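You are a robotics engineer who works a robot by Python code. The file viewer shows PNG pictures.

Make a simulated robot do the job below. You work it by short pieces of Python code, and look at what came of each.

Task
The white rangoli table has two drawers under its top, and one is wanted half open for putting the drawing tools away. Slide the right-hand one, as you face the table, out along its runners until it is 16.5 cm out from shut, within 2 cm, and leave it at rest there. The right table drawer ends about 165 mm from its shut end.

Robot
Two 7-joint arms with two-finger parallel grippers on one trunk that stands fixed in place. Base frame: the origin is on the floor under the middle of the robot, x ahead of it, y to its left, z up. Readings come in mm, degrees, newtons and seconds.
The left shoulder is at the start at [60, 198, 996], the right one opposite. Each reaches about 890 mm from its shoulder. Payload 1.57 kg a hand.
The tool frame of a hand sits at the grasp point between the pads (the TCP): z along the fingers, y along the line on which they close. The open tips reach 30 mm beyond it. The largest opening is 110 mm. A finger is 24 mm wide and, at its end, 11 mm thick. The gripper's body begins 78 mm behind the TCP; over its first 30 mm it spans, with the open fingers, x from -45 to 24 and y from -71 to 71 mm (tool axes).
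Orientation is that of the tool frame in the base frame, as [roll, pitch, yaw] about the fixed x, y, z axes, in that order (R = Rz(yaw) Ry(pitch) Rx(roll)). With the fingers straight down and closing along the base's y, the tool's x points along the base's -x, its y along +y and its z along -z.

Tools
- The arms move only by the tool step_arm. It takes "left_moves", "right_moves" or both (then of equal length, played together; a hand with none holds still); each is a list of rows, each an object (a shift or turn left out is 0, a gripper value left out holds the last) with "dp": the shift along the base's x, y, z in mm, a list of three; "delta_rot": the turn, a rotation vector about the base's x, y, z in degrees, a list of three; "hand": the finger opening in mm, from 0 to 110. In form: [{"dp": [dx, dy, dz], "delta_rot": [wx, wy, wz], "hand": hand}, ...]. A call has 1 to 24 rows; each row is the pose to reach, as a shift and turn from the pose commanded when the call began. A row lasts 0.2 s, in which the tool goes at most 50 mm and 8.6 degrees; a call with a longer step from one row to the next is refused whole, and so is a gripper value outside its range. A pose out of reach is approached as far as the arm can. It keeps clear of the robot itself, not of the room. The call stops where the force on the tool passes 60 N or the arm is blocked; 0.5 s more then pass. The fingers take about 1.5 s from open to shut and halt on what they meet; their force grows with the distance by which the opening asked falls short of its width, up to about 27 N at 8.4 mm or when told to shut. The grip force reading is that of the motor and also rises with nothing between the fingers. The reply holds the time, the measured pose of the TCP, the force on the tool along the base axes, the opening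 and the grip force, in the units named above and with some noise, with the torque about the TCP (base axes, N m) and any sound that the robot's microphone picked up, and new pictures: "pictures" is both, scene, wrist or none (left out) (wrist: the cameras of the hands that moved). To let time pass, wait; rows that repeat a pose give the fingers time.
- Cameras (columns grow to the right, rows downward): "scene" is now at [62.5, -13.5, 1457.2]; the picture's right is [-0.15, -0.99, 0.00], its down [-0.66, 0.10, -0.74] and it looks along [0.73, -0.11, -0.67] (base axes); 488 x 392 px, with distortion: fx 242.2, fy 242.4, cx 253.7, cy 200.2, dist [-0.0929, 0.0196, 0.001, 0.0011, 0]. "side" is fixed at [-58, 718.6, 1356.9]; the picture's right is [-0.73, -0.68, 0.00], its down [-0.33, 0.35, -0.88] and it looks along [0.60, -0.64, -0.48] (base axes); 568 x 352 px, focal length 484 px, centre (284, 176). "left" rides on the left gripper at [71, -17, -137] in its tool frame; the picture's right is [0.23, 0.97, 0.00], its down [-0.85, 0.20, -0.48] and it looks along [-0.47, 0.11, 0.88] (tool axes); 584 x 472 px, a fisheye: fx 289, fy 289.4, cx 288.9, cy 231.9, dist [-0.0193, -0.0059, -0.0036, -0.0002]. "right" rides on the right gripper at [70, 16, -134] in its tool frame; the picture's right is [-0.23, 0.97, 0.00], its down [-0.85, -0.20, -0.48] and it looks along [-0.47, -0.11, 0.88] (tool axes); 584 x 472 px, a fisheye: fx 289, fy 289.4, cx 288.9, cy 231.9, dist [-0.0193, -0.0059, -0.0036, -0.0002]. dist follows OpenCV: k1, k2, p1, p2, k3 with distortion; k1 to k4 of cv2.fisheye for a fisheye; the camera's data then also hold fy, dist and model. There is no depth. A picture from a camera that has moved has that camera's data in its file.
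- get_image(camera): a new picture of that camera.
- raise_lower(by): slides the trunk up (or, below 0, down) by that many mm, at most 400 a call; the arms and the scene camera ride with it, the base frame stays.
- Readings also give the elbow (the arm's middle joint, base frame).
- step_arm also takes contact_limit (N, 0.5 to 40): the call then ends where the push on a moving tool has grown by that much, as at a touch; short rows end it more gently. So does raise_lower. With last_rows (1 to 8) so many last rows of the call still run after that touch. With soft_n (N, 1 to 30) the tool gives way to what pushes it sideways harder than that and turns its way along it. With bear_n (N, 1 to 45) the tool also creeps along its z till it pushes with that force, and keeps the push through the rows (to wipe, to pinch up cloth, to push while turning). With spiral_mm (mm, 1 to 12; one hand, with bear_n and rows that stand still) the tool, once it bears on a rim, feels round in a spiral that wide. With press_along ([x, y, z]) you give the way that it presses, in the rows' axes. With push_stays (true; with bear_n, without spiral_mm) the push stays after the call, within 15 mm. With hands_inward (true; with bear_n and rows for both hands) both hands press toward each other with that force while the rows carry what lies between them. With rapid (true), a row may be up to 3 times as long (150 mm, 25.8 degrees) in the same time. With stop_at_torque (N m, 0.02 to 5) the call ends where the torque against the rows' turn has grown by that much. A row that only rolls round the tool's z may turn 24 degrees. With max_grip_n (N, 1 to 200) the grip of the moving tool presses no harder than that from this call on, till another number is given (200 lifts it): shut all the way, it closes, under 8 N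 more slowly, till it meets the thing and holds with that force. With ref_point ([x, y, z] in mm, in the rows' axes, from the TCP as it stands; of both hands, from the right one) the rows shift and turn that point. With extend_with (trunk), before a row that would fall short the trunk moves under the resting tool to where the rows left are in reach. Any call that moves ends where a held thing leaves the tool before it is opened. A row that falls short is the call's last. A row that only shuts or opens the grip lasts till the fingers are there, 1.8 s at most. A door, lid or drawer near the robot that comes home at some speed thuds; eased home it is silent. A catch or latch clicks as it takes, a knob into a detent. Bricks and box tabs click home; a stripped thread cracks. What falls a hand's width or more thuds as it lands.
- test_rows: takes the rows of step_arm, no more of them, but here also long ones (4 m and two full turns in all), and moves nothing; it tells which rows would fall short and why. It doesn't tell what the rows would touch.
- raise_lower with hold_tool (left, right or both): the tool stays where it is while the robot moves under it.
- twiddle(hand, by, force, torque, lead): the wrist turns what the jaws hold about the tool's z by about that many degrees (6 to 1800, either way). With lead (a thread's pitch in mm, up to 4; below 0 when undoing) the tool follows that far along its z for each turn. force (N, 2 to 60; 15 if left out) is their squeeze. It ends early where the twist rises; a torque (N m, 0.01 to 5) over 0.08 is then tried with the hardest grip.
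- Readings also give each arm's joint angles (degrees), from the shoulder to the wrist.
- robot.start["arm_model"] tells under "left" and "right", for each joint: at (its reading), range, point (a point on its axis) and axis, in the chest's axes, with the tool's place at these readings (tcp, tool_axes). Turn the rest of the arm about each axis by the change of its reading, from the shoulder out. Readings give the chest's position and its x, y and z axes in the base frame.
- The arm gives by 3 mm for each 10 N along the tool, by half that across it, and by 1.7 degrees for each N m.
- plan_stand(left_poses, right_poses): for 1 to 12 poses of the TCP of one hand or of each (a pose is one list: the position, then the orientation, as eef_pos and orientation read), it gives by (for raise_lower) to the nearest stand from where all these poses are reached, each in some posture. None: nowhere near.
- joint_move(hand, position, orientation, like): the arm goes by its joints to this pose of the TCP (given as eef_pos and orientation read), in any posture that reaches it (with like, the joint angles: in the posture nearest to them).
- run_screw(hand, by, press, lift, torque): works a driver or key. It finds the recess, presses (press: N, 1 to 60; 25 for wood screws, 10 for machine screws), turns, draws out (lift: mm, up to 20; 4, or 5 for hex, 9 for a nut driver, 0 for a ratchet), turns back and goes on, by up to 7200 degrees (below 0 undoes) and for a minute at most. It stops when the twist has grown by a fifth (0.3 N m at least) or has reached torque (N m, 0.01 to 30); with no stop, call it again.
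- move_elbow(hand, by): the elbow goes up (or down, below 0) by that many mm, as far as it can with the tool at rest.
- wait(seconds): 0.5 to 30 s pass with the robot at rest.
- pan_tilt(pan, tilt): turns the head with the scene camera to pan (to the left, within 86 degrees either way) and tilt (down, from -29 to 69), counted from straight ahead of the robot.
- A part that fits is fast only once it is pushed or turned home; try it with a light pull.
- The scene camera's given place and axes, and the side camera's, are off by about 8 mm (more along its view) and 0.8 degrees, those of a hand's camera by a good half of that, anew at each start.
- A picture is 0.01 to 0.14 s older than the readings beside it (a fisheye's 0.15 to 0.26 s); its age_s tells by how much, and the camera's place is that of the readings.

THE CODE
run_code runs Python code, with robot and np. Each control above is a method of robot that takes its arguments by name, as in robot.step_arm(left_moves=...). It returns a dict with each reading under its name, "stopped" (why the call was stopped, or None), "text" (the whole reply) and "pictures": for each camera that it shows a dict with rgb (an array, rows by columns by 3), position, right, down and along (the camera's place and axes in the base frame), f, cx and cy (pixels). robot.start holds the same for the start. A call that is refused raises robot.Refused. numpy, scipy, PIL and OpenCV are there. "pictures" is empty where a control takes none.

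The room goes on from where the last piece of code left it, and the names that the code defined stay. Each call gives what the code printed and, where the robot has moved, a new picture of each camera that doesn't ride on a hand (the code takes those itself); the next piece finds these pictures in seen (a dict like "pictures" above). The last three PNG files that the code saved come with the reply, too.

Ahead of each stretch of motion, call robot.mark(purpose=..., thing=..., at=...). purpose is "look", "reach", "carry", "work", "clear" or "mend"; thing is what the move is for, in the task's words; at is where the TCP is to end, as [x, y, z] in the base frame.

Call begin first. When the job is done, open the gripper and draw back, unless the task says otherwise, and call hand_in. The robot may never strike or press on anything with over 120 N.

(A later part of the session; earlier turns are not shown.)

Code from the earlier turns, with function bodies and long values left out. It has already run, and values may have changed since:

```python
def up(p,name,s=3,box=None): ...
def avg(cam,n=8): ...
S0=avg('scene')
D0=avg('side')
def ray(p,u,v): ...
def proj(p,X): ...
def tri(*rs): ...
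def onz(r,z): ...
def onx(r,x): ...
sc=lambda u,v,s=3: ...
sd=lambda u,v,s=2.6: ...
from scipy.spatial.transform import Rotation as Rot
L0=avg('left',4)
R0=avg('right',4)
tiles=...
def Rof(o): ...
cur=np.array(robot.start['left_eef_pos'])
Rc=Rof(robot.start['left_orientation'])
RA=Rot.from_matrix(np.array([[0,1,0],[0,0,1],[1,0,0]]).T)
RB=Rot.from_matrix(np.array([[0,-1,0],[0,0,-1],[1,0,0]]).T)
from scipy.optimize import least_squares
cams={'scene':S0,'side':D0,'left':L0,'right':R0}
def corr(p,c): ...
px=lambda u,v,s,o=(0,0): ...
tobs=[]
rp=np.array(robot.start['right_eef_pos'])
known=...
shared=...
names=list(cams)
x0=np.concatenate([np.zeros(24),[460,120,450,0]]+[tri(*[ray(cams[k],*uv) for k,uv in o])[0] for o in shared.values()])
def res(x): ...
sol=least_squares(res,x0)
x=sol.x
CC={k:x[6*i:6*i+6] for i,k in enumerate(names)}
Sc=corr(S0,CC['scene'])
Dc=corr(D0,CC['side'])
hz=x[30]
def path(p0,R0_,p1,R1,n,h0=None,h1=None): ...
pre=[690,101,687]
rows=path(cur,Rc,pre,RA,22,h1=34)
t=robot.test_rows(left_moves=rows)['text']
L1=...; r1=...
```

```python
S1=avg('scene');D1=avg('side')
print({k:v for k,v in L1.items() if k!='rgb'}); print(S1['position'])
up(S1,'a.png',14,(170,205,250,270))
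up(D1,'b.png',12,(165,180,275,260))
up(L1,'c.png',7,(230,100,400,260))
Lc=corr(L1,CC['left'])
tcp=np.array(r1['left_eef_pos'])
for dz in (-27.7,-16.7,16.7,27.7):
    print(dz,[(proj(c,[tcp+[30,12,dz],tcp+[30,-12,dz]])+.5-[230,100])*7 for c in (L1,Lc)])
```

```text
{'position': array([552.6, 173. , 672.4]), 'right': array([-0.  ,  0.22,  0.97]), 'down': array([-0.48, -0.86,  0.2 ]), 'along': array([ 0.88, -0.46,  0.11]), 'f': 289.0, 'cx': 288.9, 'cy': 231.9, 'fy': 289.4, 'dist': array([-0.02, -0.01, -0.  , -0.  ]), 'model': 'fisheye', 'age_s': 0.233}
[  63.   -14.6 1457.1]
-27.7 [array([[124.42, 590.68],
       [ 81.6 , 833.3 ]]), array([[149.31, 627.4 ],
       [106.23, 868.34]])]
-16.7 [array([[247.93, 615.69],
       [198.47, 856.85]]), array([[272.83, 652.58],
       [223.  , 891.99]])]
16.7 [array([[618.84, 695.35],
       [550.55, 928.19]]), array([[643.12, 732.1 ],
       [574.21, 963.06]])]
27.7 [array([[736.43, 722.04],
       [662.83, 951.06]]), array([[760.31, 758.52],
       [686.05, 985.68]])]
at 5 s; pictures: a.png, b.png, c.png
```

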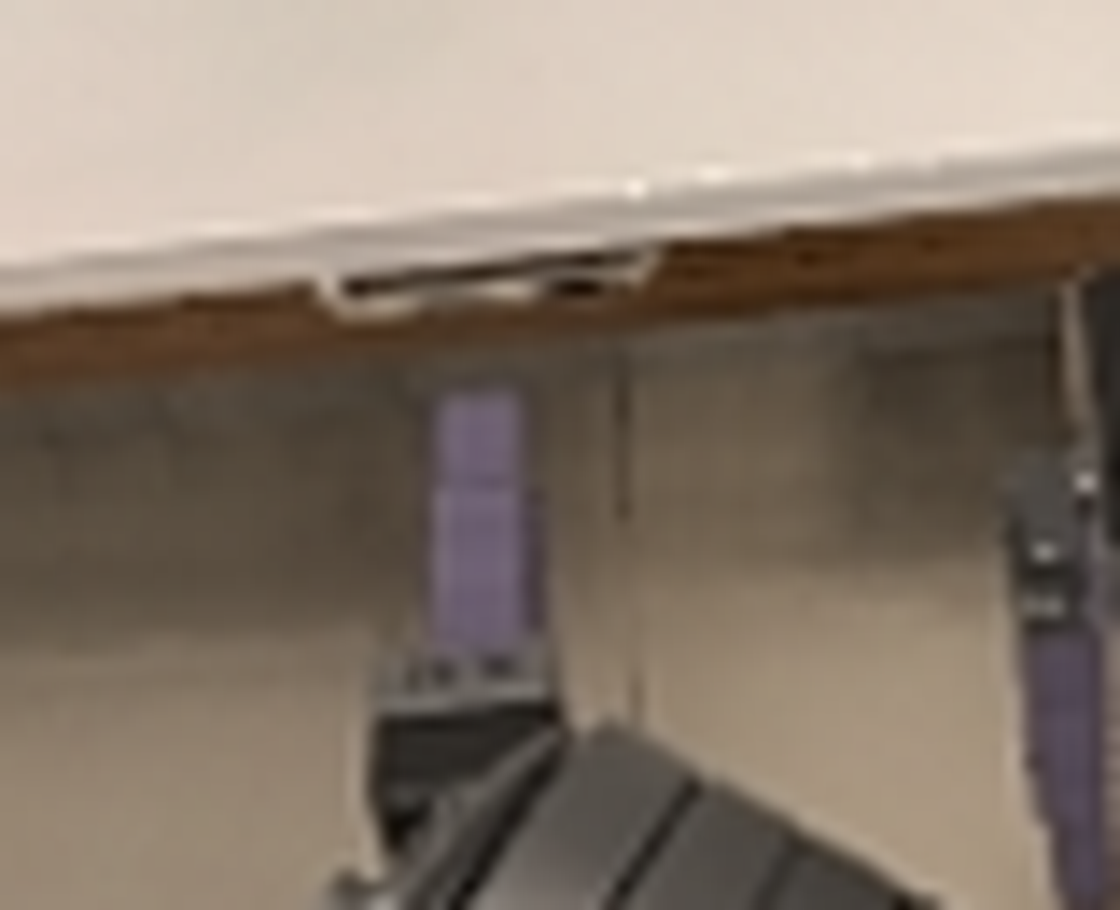

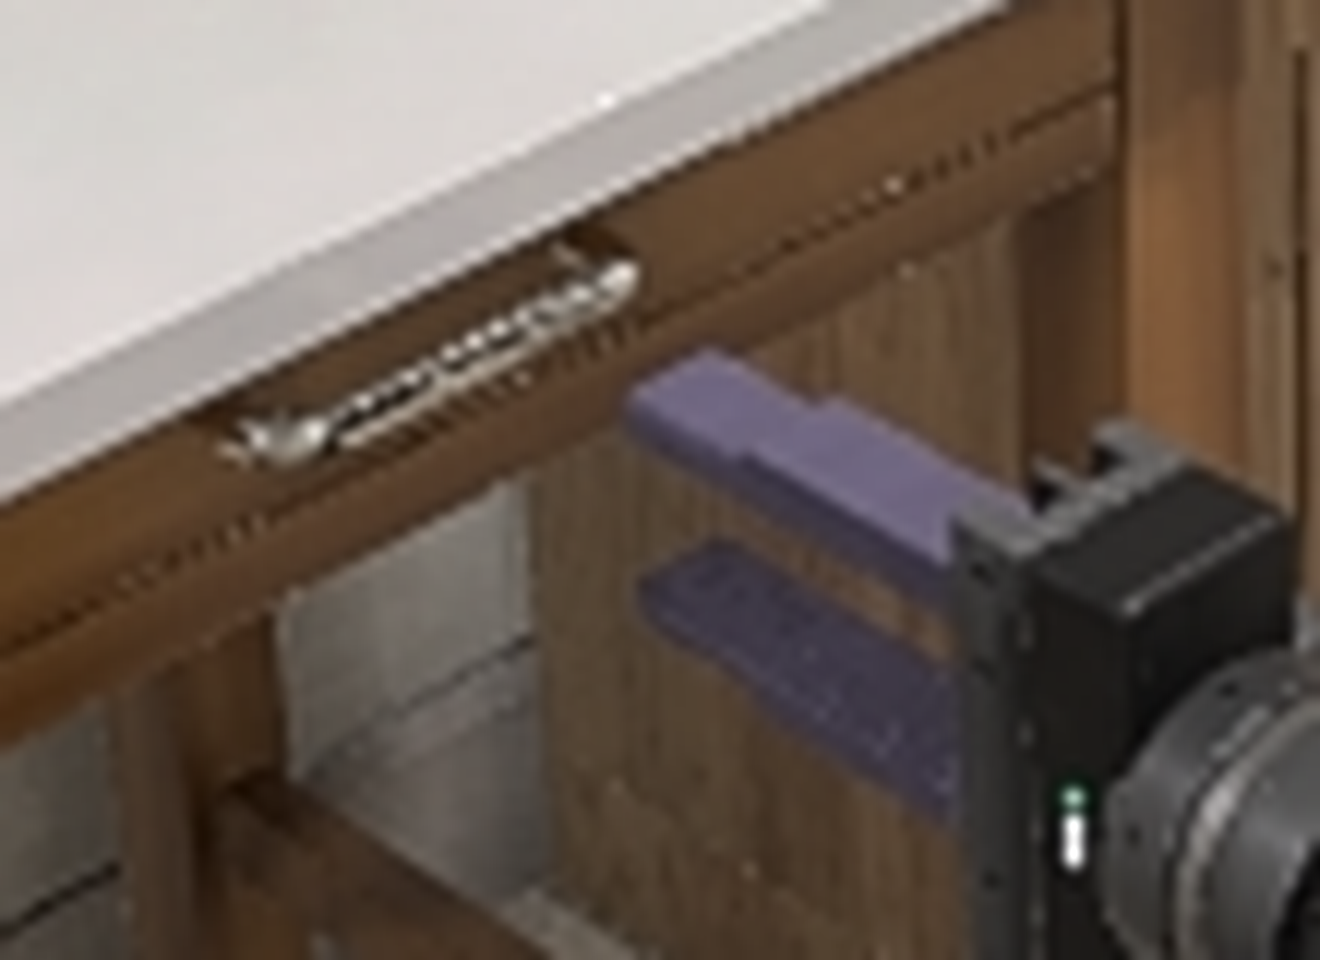

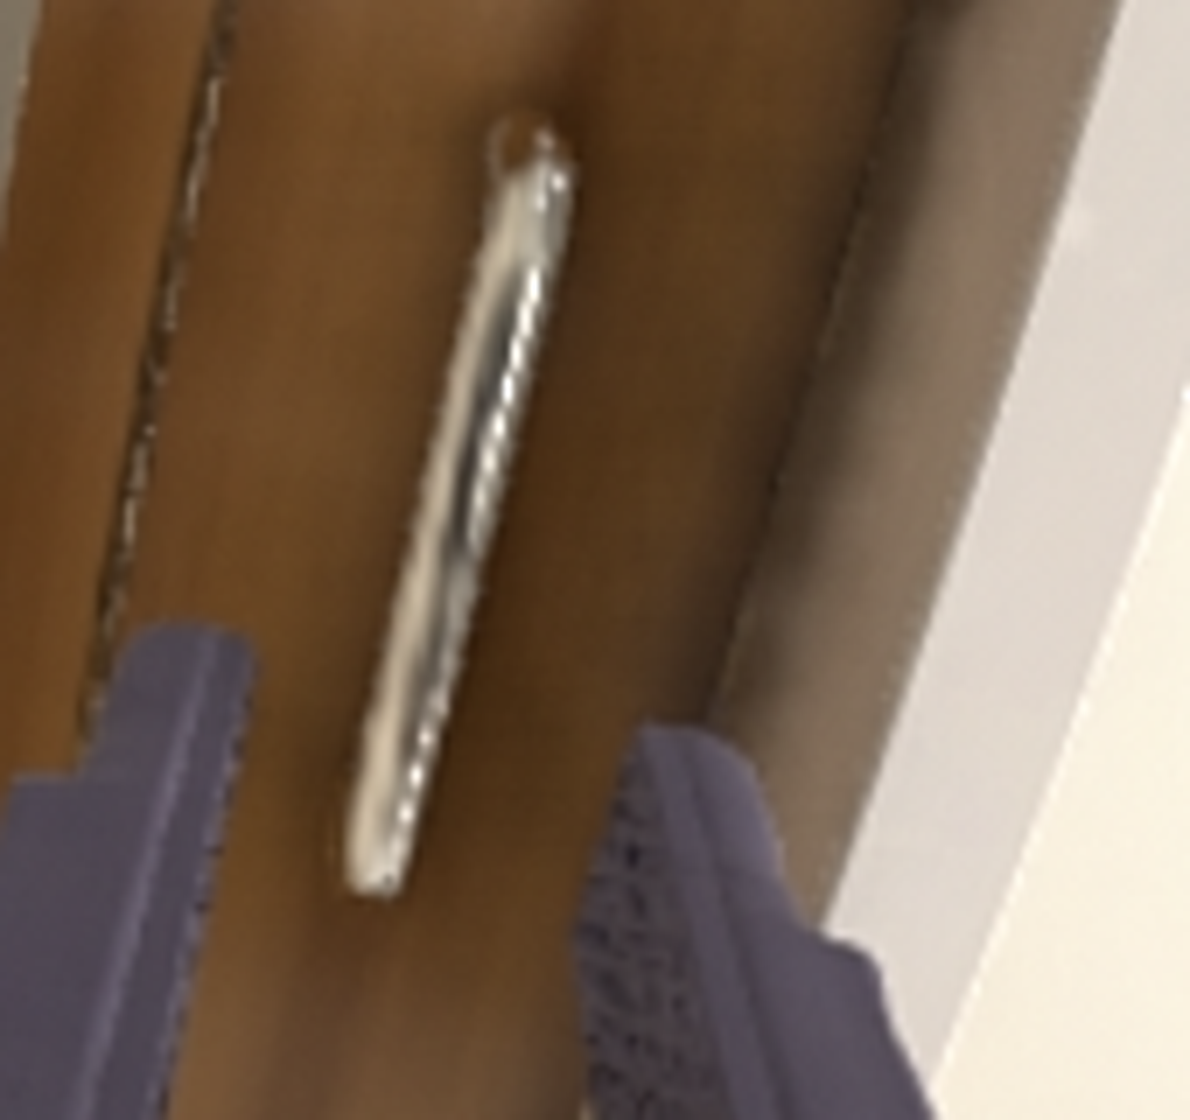

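```python
Sc=corr(S1,CC['scene']);Dc=corr(D1,CC['side'])
fs=lambda u,v:ray(Sc,*px(u,v,14,(170,205)))
fd=lambda u,v:ray(Dc,*px(u,v,12,(165,180)))
fl=lambda u,v:ray(Lc,*px(u,v,7,(230,100)))
print('tip check',tri(fs(480,388),fd(665,368)),tcp+[30,0,27])
print('tip L',tri(fs(438,392),fd(622,395),fl(745,750)),tcp+[30,12,27])
print('bar L',tri(fs(345,310),fd(295,443),fl(528,215)))
print('bar R',tri(fs(640,277),fd(622,278),fl(378,865)))
print('foot L',tri(fd(205,410),fl(522,150)))
print('foot R?',tri(fd(560,240),fl(385,790)))
print('bar mid',onx(fl(450,540),781),'dia',onx(fl(415,532),781),onx(fl(490,550),781))
for xx in (800,805,810,815):
    print(xx,'drawer bottom',onx(fl(140,450),xx),'top',onx(fl(770,520),xx),'side bottom',onx(fd(260,520),xx),onx(fd(1110,88),xx),'apron bottom',onx(fl(15,130),xx),onx(fd(180,660),xx),onx(fs(200,368),xx))
for xx in (750,755,760,765):
    print(xx,'under',onx(fl(940,580),xx),'top',onx(fl(1100,640),xx),'side',onx(fd(300,358),xx),onx(fd(300,255),xx),'scene',onx(fs(200,298),xx))
```

```text
tip check (array([720.3, 100.7, 715. ]), [0.4, 0.4]) [718.4 100.3 715.5]
tip L (array([719.9, 112.5, 714.9]), [0.9, 0.8, 0.3]) [718.4 112.3 715.5]
bar L (array([783. , 146.4, 689.2]), [1.6, 1.4, 0.3])
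bar R (array([784.1,  59. , 689.3]), [3.5, 0.5, 3.1])
foot L (array([809. , 151.1, 688.8]), [0.1, 0.1])
foot R? (array([803.4,  62.2, 691.4]), [1.4, 1.4])
bar mid [781.  106.9 689.6] dia [781.  107.  685.4] [781.  106.8 694.4]
800 drawer bottom [800.  104.5 650.4] top [800.  113.5 730.3] side bottom [800.  146.9 663.2] [ 800.  -102.   661.2] apron bottom [800.  141.9 627.6] [800.  170.3 639.7] [800.  198.6 649.7]
805 drawer bottom [805.  103.1 649.9] top [805.  112.2 731.4] side bottom [805.  143.6 659.2] [ 805.  -106.7  657.2] apron bottom [805.  141.2 626.7] [805.  167.1 635.5] [805.  200.  644.2]
810 drawer bottom [810.  101.6 649.5] top [810.  111.  732.6] side bottom [810.  140.2 655.1] [ 810.  -111.5  653.1] apron bottom [810.  140.6 625.8] [810.  163.9 631.3] [810.  201.4 638.7]
815 drawer bottom [815.  100.2 649.1] top [815.  109.7 733.8] side bottom [815.  136.9 651.1] [ 815.  -116.3  649. ] apron bottom [815.  139.9 624.9] [815.  160.7 627.1] [815.  202.8 633.3]
750 under [750.  124.3 737.6] top [750.  122.5 757.2] side [750.  166.8 735.4] [750.  164.3 758. ] scene [750.  178.6 733.8]
755 under [755.  123.  739.3] top [755.  121.2 759.4] side [755.  163.4 731.5] [755.  160.8 754.3] scene [755.  180.  728.5]
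760 under [760.  121.7 741. ] top [760.  119.8 761.6] side [760.  160.  727.7] [760.  157.4 750.6] scene [760.  181.3 723.3]
765 under [765.  120.4 742.7] top [765.  118.5 763.8] side [765.  156.6 723.8] [765.  154.  746.9] scene [765.  182.7 718. ]
at 5 s; pictures: none, as the robot has not moved
```

```python
g=np.array([771,102.5,689.5])
robot.mark(purpose='reach',thing='handle of the right table drawer',at=list(map(float,g)))
rows=path(tcp,RA,g,RA,7)
r2=robot.step_arm(left_moves=rows); print(r2['text'])
L2=avg('left',4); D2=avg('side',4); up(L2,'left.png',2.5); up(D2,'b.png',12,(165,180,275,260))
```

```text
time_s: 7.1
left_eef_pos: [770.4, 103.6, 688.2]
left_orientation: [90.0, -0.2, 90.1]
left_wrist_force: [-0.3, 0.2, -0.1]
left_torque: [-0.01, -0.02, -0.03]
left_grip_width: 33.4
left_finger_force: 0.0
left_joint angles: [-30.0, 101.8, -46.6, 70.6, -146.5, 59.6, 105.1]
left_elbow: [330.5, 51.0, 957.3]
right_eef_pos: [450.3, -102.5, 884.3]
right_orientation: [180.0, -0.1, 179.9]
right_wrist_force: [0.4, 0.4, 0.5]
right_torque: [-0.04, -0.04, 0.02]
right_grip_width: 110.2
right_finger_force: 0.1
right_joint angles: [-16.5, 18.8, 3.1, 111.7, -23.4, 58.7, 33.4]
right_elbow: [187.6, -257.9, 1274.3]
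left joints allow a turn about the tool's z of: [290.0, -80.0]
trunk travel left (down, up): [-444.0, 146.0]
chest position: [2.1, -0.7, 996.7]
chest axes: [[1.0, 0.0, -0.0021], [0.0, 1.0, 0.0004], [0.0021, -0.0004, 1.0]]
head pan, tilt: [-8.8, 42.2]
at 7 s; pictures: scene, side, left.png, b.png
```

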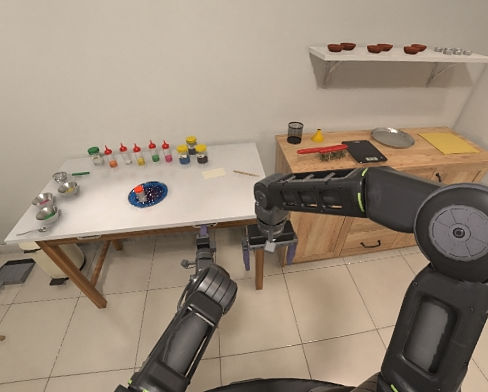

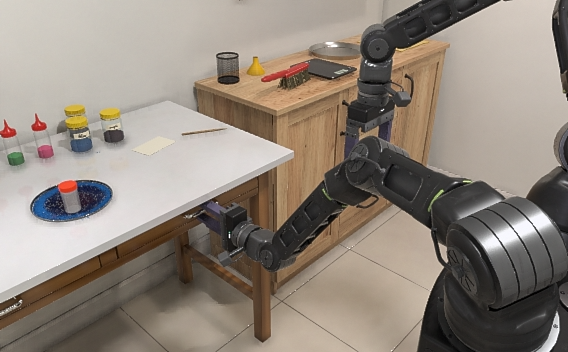

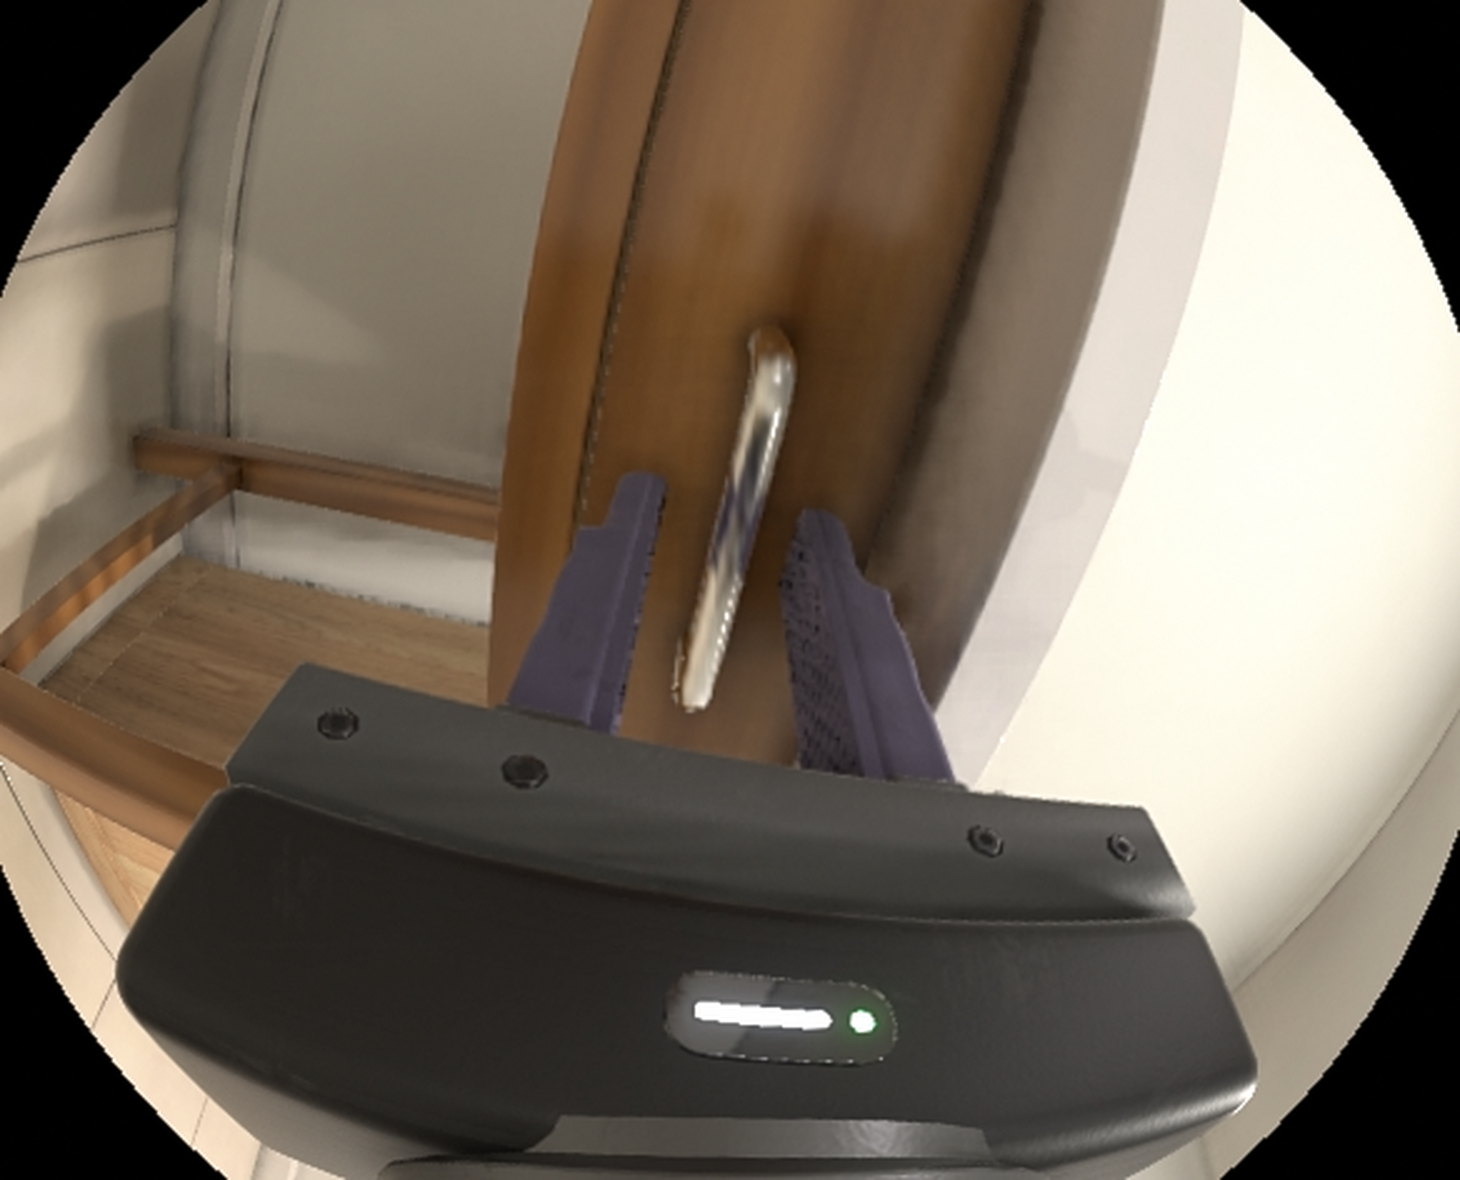

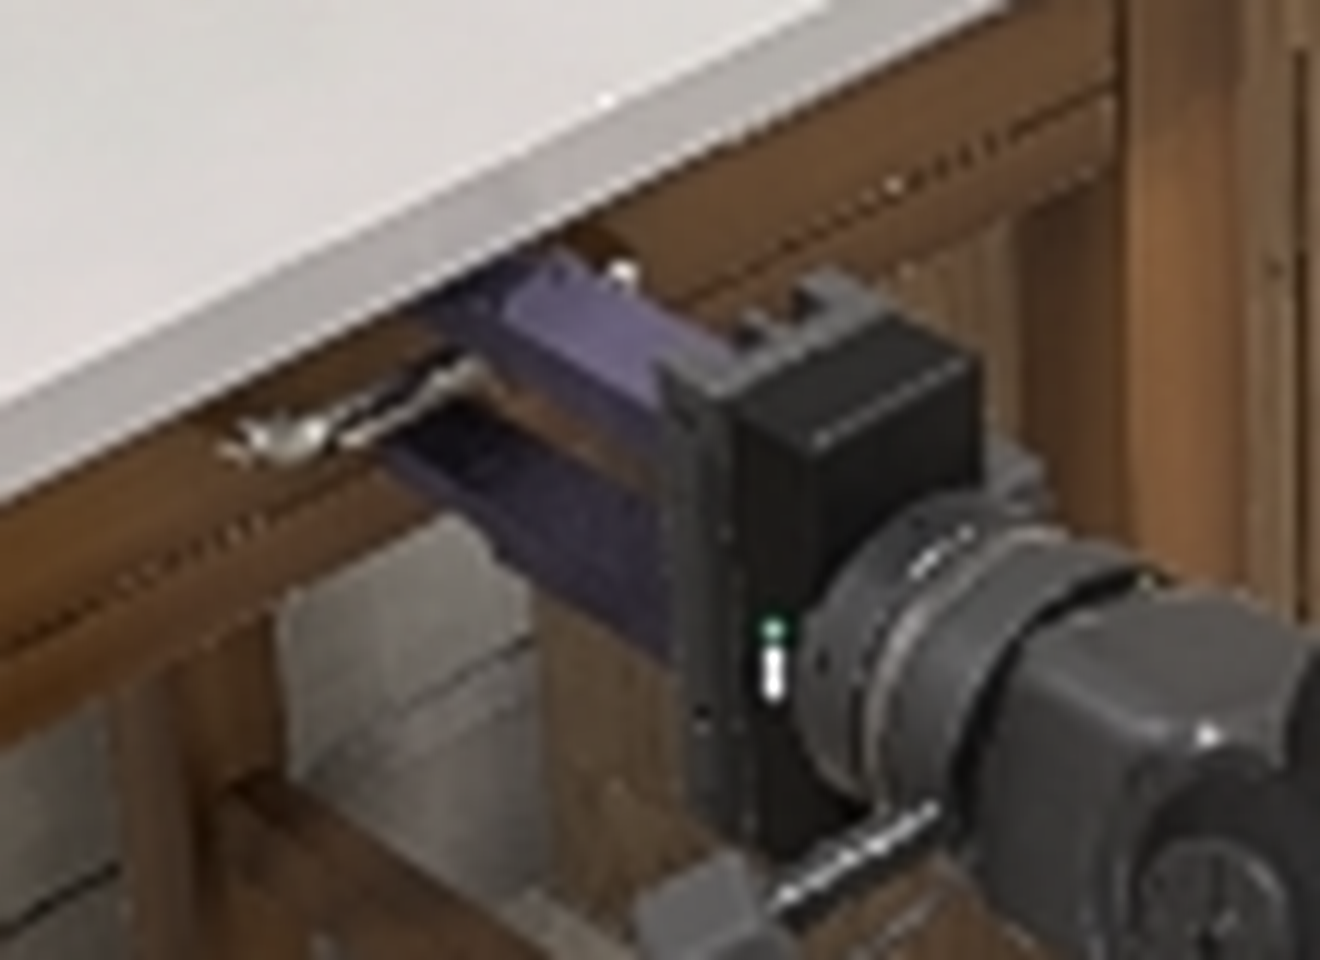

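```python
z3=np.zeros(3)
print(robot.test_rows(left_moves=path(z3,RA,[-165,0,0],RA,16))['text'])
print(robot.test_rows(left_moves=path(z3,RA,[-250,0,0],RA,20))['text'])
robot.mark(purpose='reach',thing='handle of the right table drawer',at=list(map(float,g)))
r3=robot.step_arm(left_moves=[{'hand':0}]); print(r3['text'])
L3=avg('left',4); up(L3,'left.png',2.5)
```

```text
every row is in reach
every row is in reach
time_s: 8.3
left_eef_pos: [770.0, 104.5, 690.1]
left_orientation: [89.9, -0.1, 89.6]
left_wrist_force: [0.0, 0.4, 3.3]
left_mean force: [-0.15, 0.05, 0.82]
left_torque: [-0.08, -0.03, -0.04]
left_grip_width: 9.9
left_finger_force: 26.4
left_joint angles: [-29.9, 101.7, -46.9, 70.8, -147.3, 59.7, 105.7]
left_elbow: [331.5, 50.3, 961.1]
right_eef_pos: [450.2, -102.5, 884.4]
right_orientation: [180.0, -0.1, 179.9]
right_wrist_force: [-0.9, -0.8, -0.5]
right_mean force: [-0.22, -0.16, -0.19]
right_torque: [-0.02, -0.04, 0.03]
right_grip_width: 110.2
right_finger_force: 0.0
right_joint angles: [-16.5, 18.8, 3.0, 111.7, -23.4, 58.7, 33.4]
right_elbow: [187.6, -257.9, 1274.3]
left joints allow a turn about the tool's z of: [290.0, -80.0]
trunk travel left (down, up): [-444.0, 146.0]
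chest position: [1.8, -0.7, 996.7]
chest axes: [[1.0, 0.0, -0.0018], [0.0, 1.0, 0.0004], [0.0018, -0.0004, 1.0]]
head pan, tilt: [-8.8, 42.2]
at 8 s; pictures: scene, side, left.png
```

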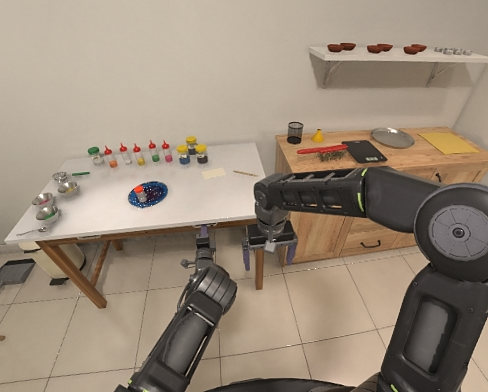

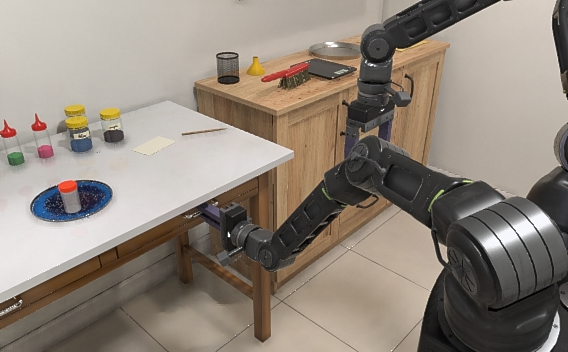

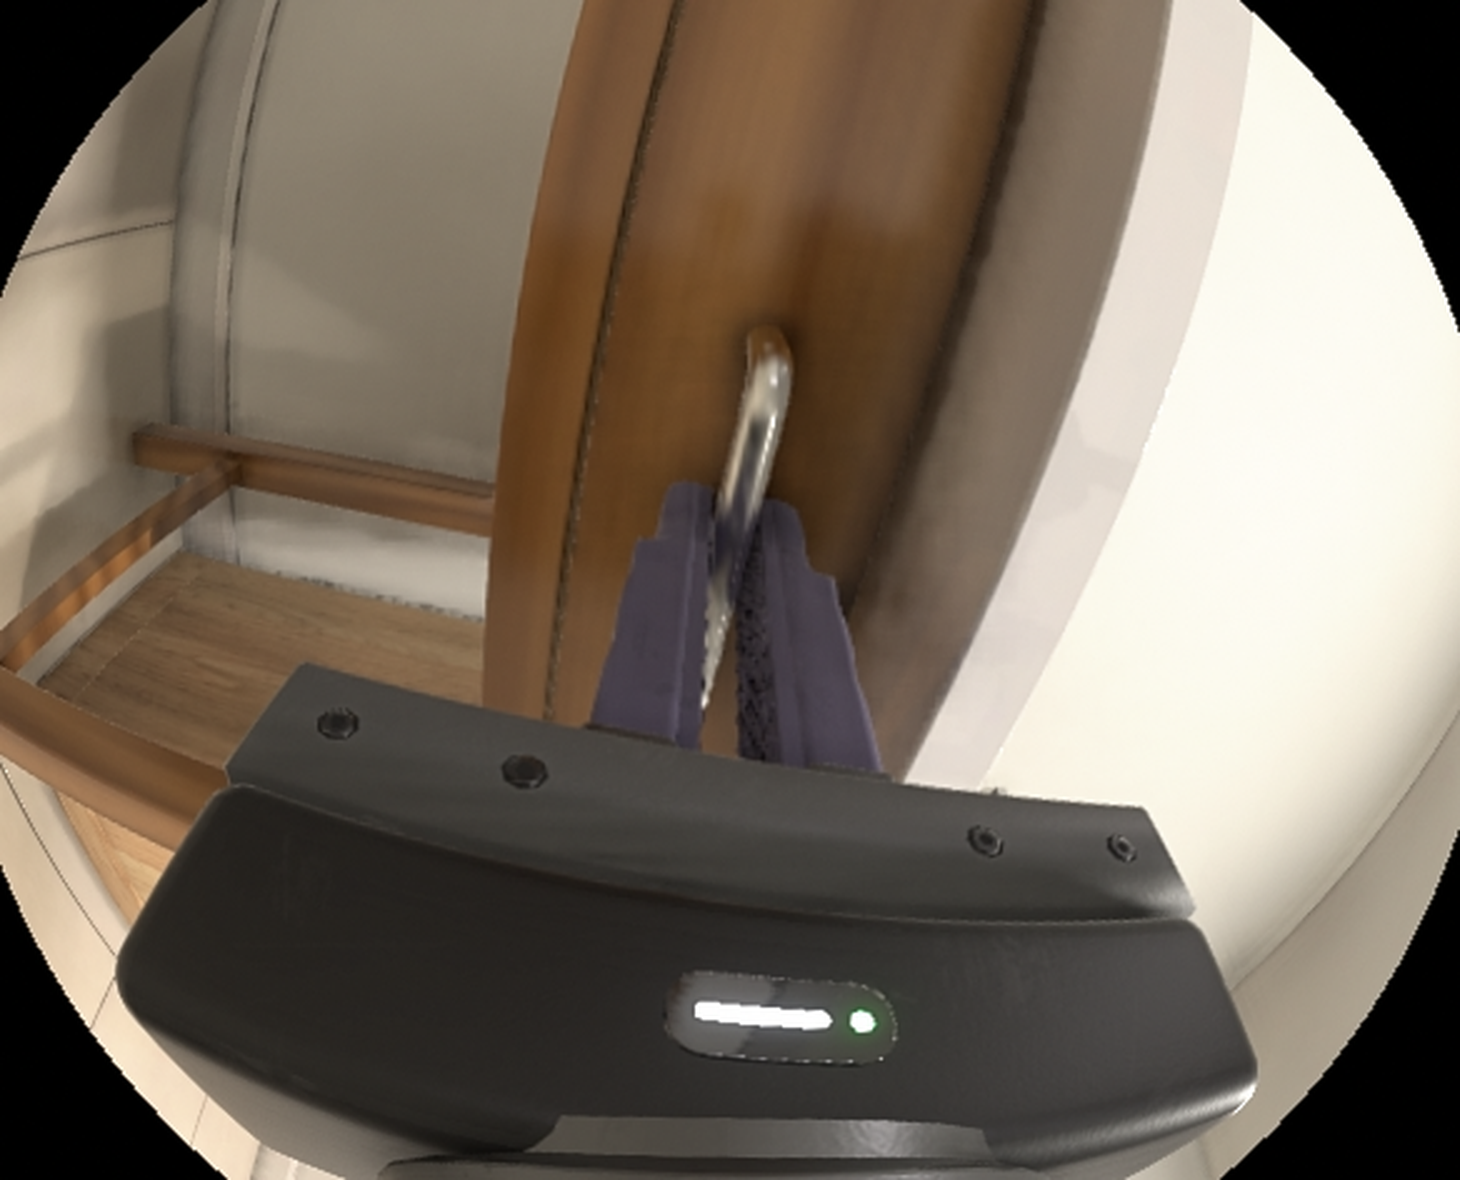

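```python
robot.mark(purpose='work',thing='right table drawer',at=[605.0,104.0,690.0])
r4=robot.step_arm(left_moves=path(z3,RA,[-166,0,0],RA,18),soft_n=10); print(r4['text'])
L4=avg('left',4); up(L4,'left.png',2.5)
```

```text
time_s: 12.2
left_eef_pos: [605.8, 104.0, 690.0]
left_orientation: [89.9, -0.1, 89.5]
left_wrist_force: [2.0, -2.1, 2.6]
left_torque: [-0.04, -0.08, 0.13]
left_grip_width: 9.9
left_finger_force: 26.7
left_joint angles: [-45.9, 98.8, -38.7, 107.3, -141.0, 82.1, 115.8]
left_elbow: [285.1, -13.6, 994.6]
right_eef_pos: [451.0, -101.2, 883.3]
right_orientation: [180.0, -0.1, 179.9]
right_wrist_force: [-0.6, -0.7, 0.4]
right_torque: [0.0, 0.01, 0.01]
right_grip_width: 110.2
right_finger_force: 0.0
right_joint angles: [-16.5, 18.9, 3.0, 111.7, -23.4, 58.7, 33.4]
right_elbow: [188.6, -257.5, 1276.8]
left joints allow a turn about the tool's z of: [300.0, -50.0]
trunk travel left (down, up): [-444.0, 146.0]
chest position: [1.7, -1.0, 996.7]
chest axes: [[1.0, 0.0, -0.0017], [0.0, 1.0, 0.0007], [0.0017, -0.0007, 1.0]]
head pan, tilt: [-8.8, 42.2]
at 12 s; pictures: scene, side, left.png
```

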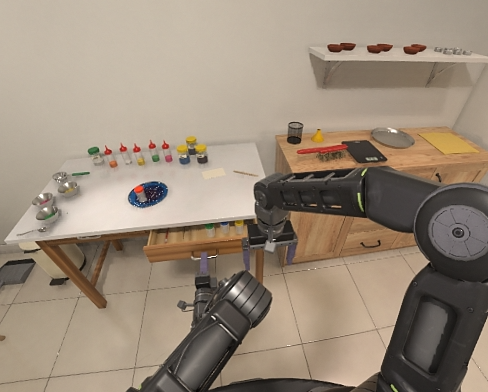

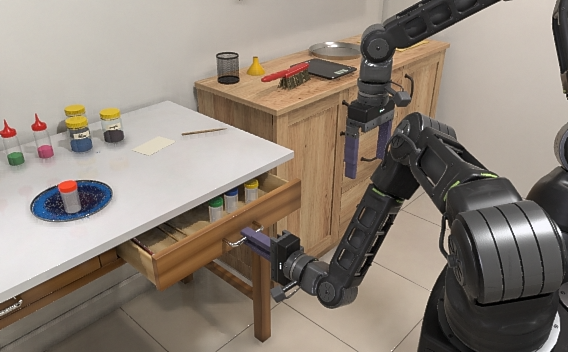

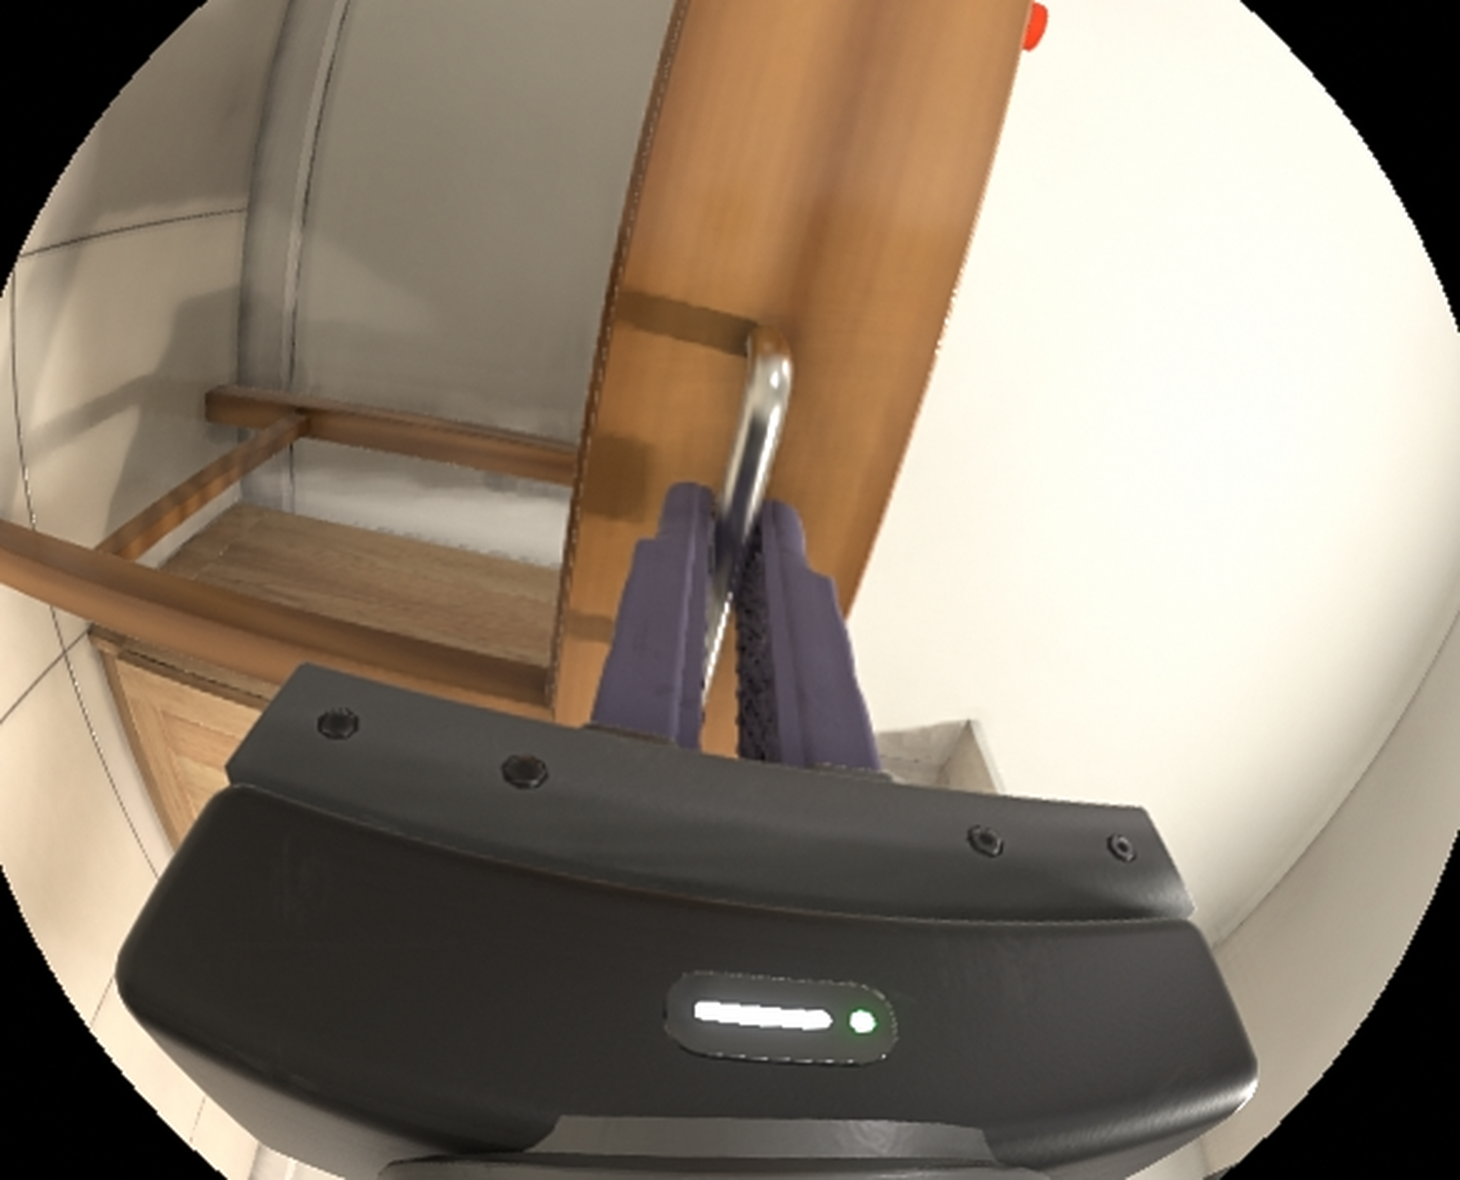

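```python
Rback=Rot.from_rotvec([0,20,0],degrees=True)*RA
back=path(z3,RA,[-85,0,10],Rback,8,h1=50)
t=robot.test_rows(left_moves=back)['text']; print(t)
if 'every row' in t:
    robot.mark(purpose='clear',thing='right table drawer',at=[520.0,104.0,700.0])
    r5=robot.step_arm(left_moves=[{'hand':50}]); print(r5['left_grip_width'],r5['left_eef_pos'],r5['stopped'])
    if r5['left_grip_width']>40:
        r6=robot.step_arm(left_moves=back); print(r6['text'])
S6=avg('scene');D6=avg('side');L6=avg('left',4)
up(S6,'a.png',10,(135,205,275,295)); up(D6,'b.png',6,(100,150,320,310)); up(L6,'left.png',2.5)
```

```text
every row is in reach
50.1 [603.8, 102.6, 689.0] None
time_s: 15.4
left_eef_pos: [519.5, 102.1, 699.4]
left_orientation: [110.1, -0.1, 89.8]
left_wrist_force: [-0.4, 0.5, -0.1]
left_torque: [-0.01, 0.01, 0.01]
left_grip_width: 50.1
left_finger_force: 0.1
left_joint angles: [-65.9, 90.3, -41.4, 132.2, -148.8, 64.3, 129.9]
left_elbow: [206.2, -64.2, 1061.7]
right_eef_pos: [451.1, -101.2, 883.2]
right_orientation: [180.0, -0.1, 179.9]
right_wrist_force: [0.6, 0.1, 0.3]
right_torque: [-0.04, 0.01, -0.02]
right_grip_width: 110.2
right_finger_force: 0.1
right_joint angles: [-17.2, 18.9, 2.3, 111.6, -23.1, 58.7, 33.1]
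right_elbow: [187.1, -254.5, 1272.9]
left joints allow a turn about the tool's z of: [30.0, -70.0]
trunk travel left (down, up): [-444.0, 146.0]
chest position: [0.4, -0.6, 995.7]
chest axes: [[1.0, 0.0, -0.0014], [0.0, 1.0, 0.0006], [0.0014, -0.0006, 1.0]]
head pan, tilt: [-8.8, 42.2]
at 15 s; pictures: scene, side, a.png, b.png, left.png
```

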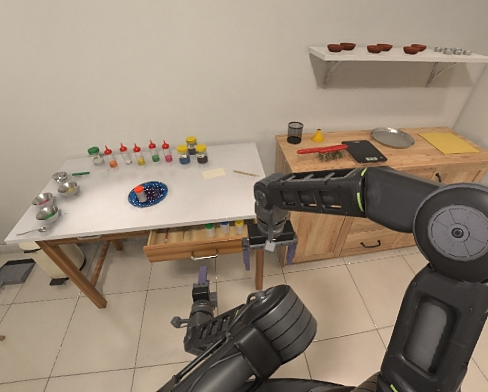

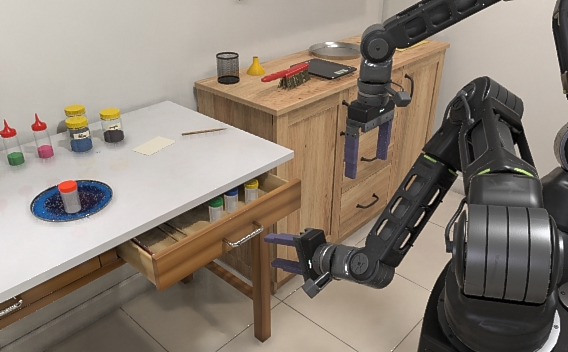

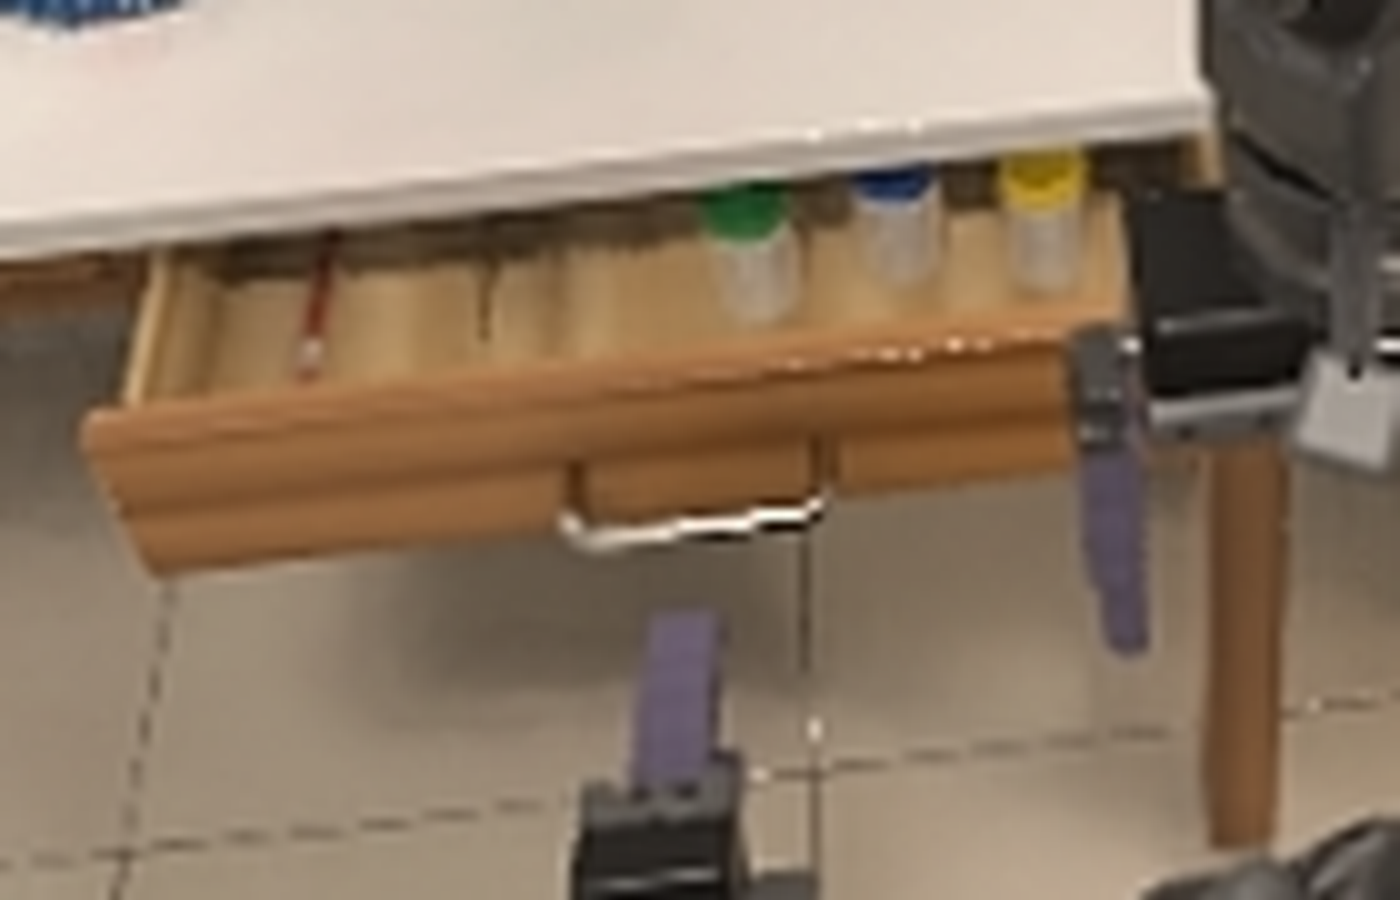

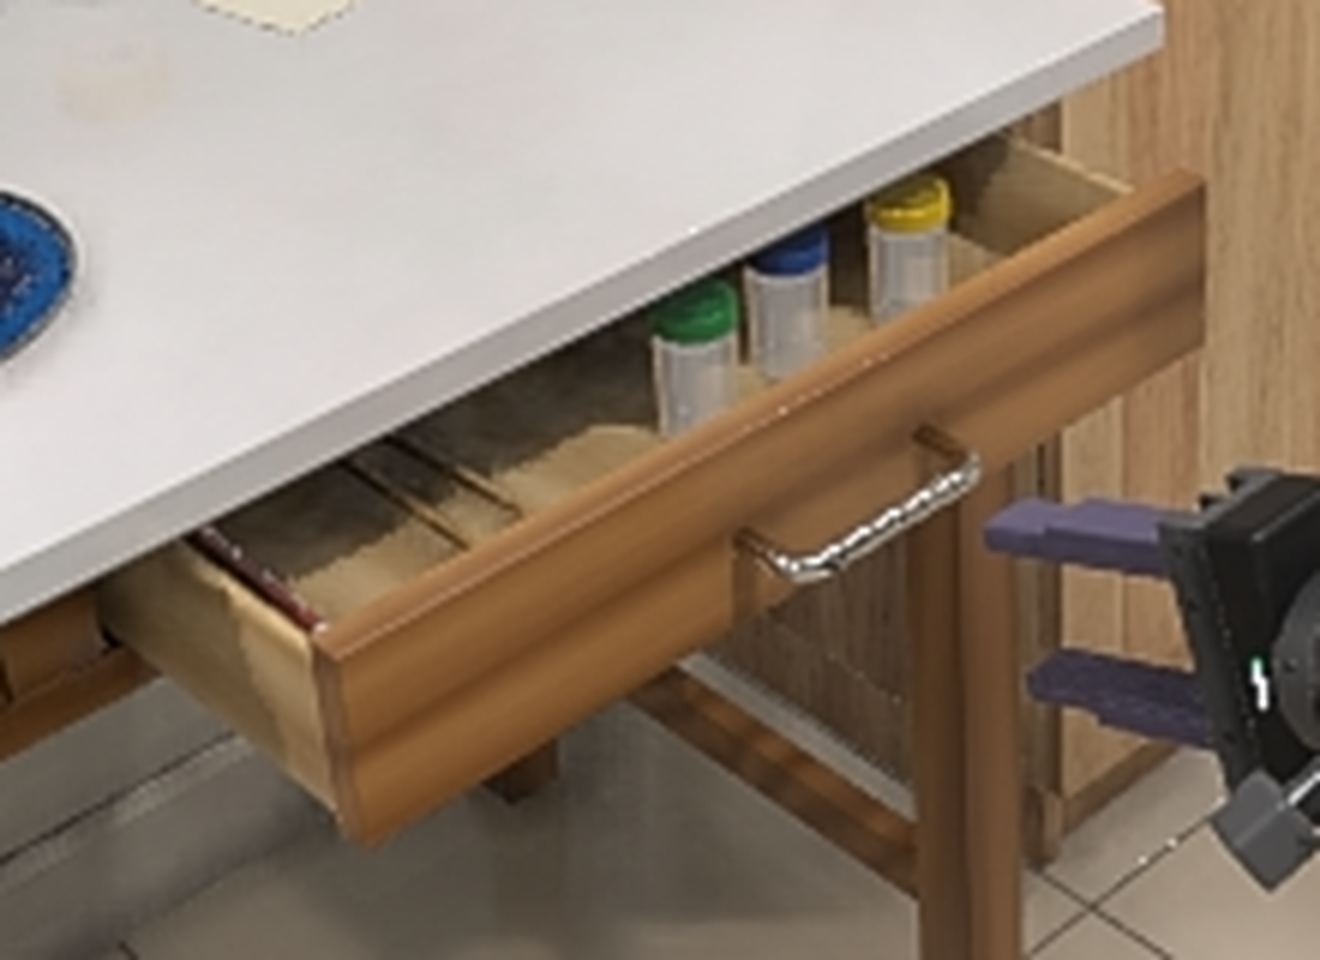

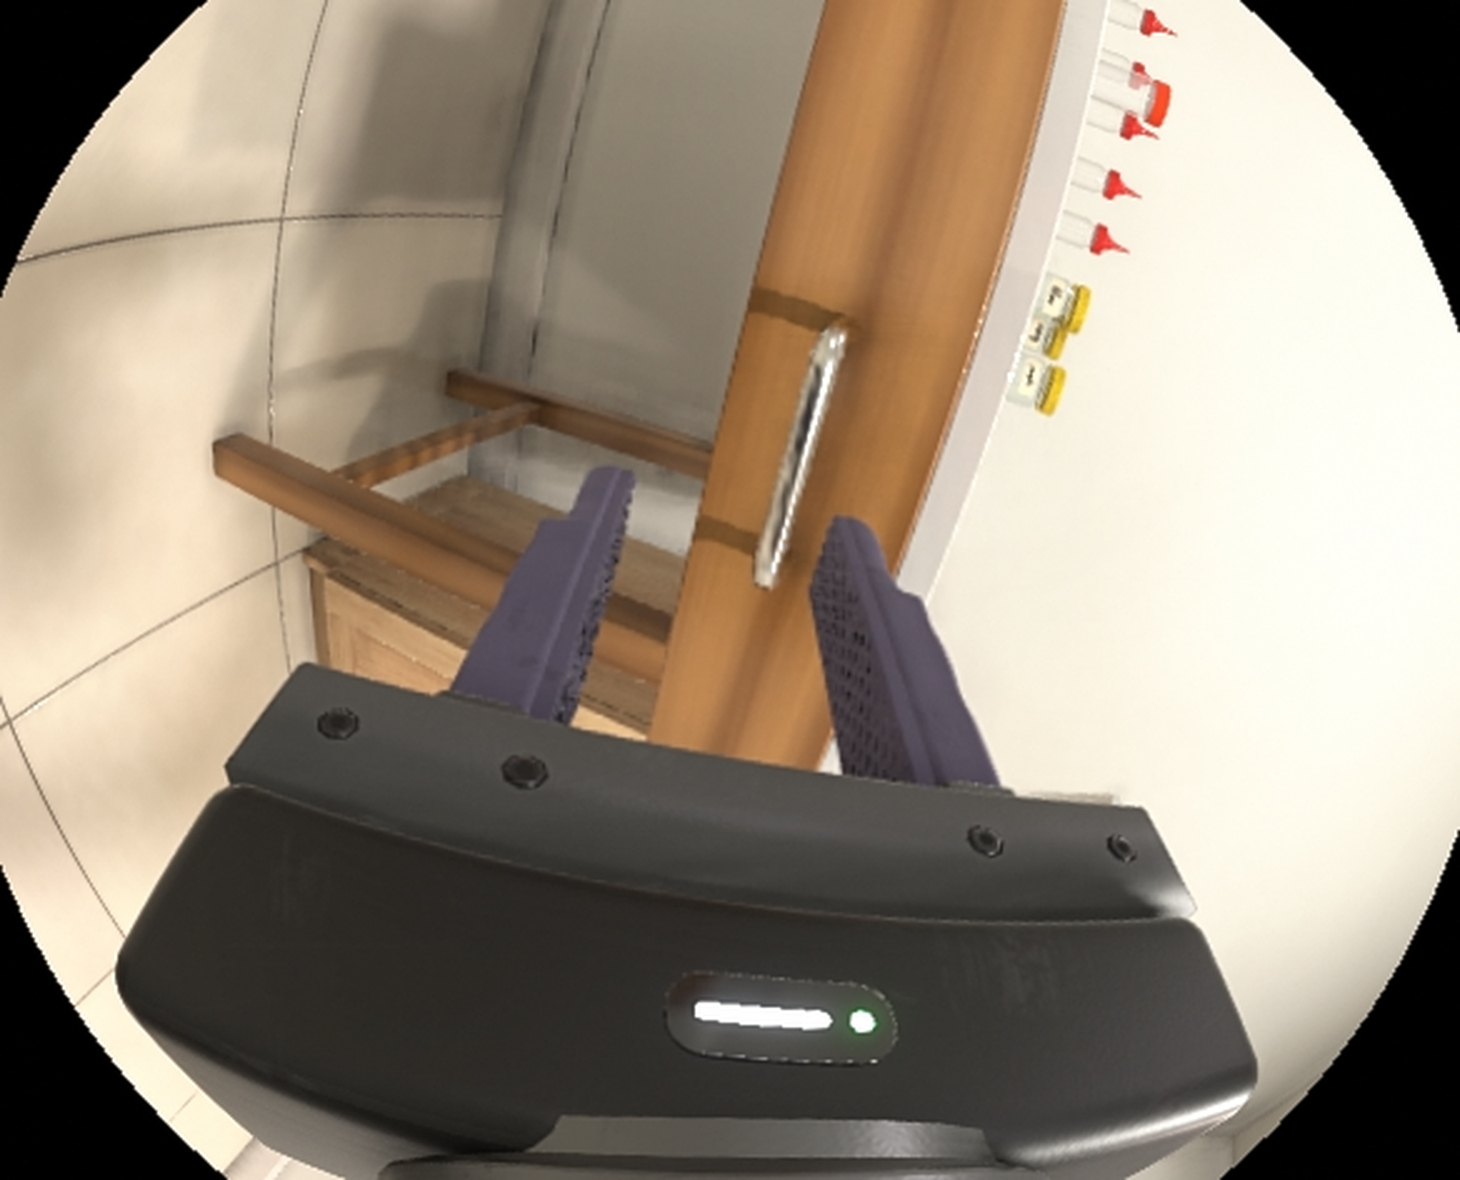

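```python
Sc=corr(S6,CC['scene']);Dc=corr(D6,CC['side']);Lc=corr(L6,CC['left'])
fs=lambda u,v:ray(Sc,*px(u,v,10,(135,205)))
fd=lambda u,v:ray(Dc,*px(u,v,6,(100,150)))
fl=lambda u,v:ray(Lc,*px(u,v,2.5))
print('bar L (was x 783)',tri(fs(585,542),fd(800,573),fl(828,352)))
print('bar R (was x 784)',tri(fs(815,510),fd(972,473),fl(765,578)))
c,_=tri(fs(158,577),fd(368,848)); print('front lower left corner',c,_)
print('frame beside it',onz(fd(108,648),c[2]),'left drawer corner',onz(fd(8,703),c[2]))
```

```text
bar L (was x 783) (array([621.8, 145.1, 686.6]), [1.7, 2.9, 3.3])
bar R (was x 784) (array([620.3,  57.8, 688.3]), [0.7, 1.0, 1.4])
front lower left corner [656.  324.2 646.3] [0.6, 0.6]
frame beside it [823.6 327.6 646.3] left drawer corner [821.8 370.5 646.3]
at 15 s; pictures: none, as the robot has not moved
```

Request:
hand_in()

```text
Handed in.
```

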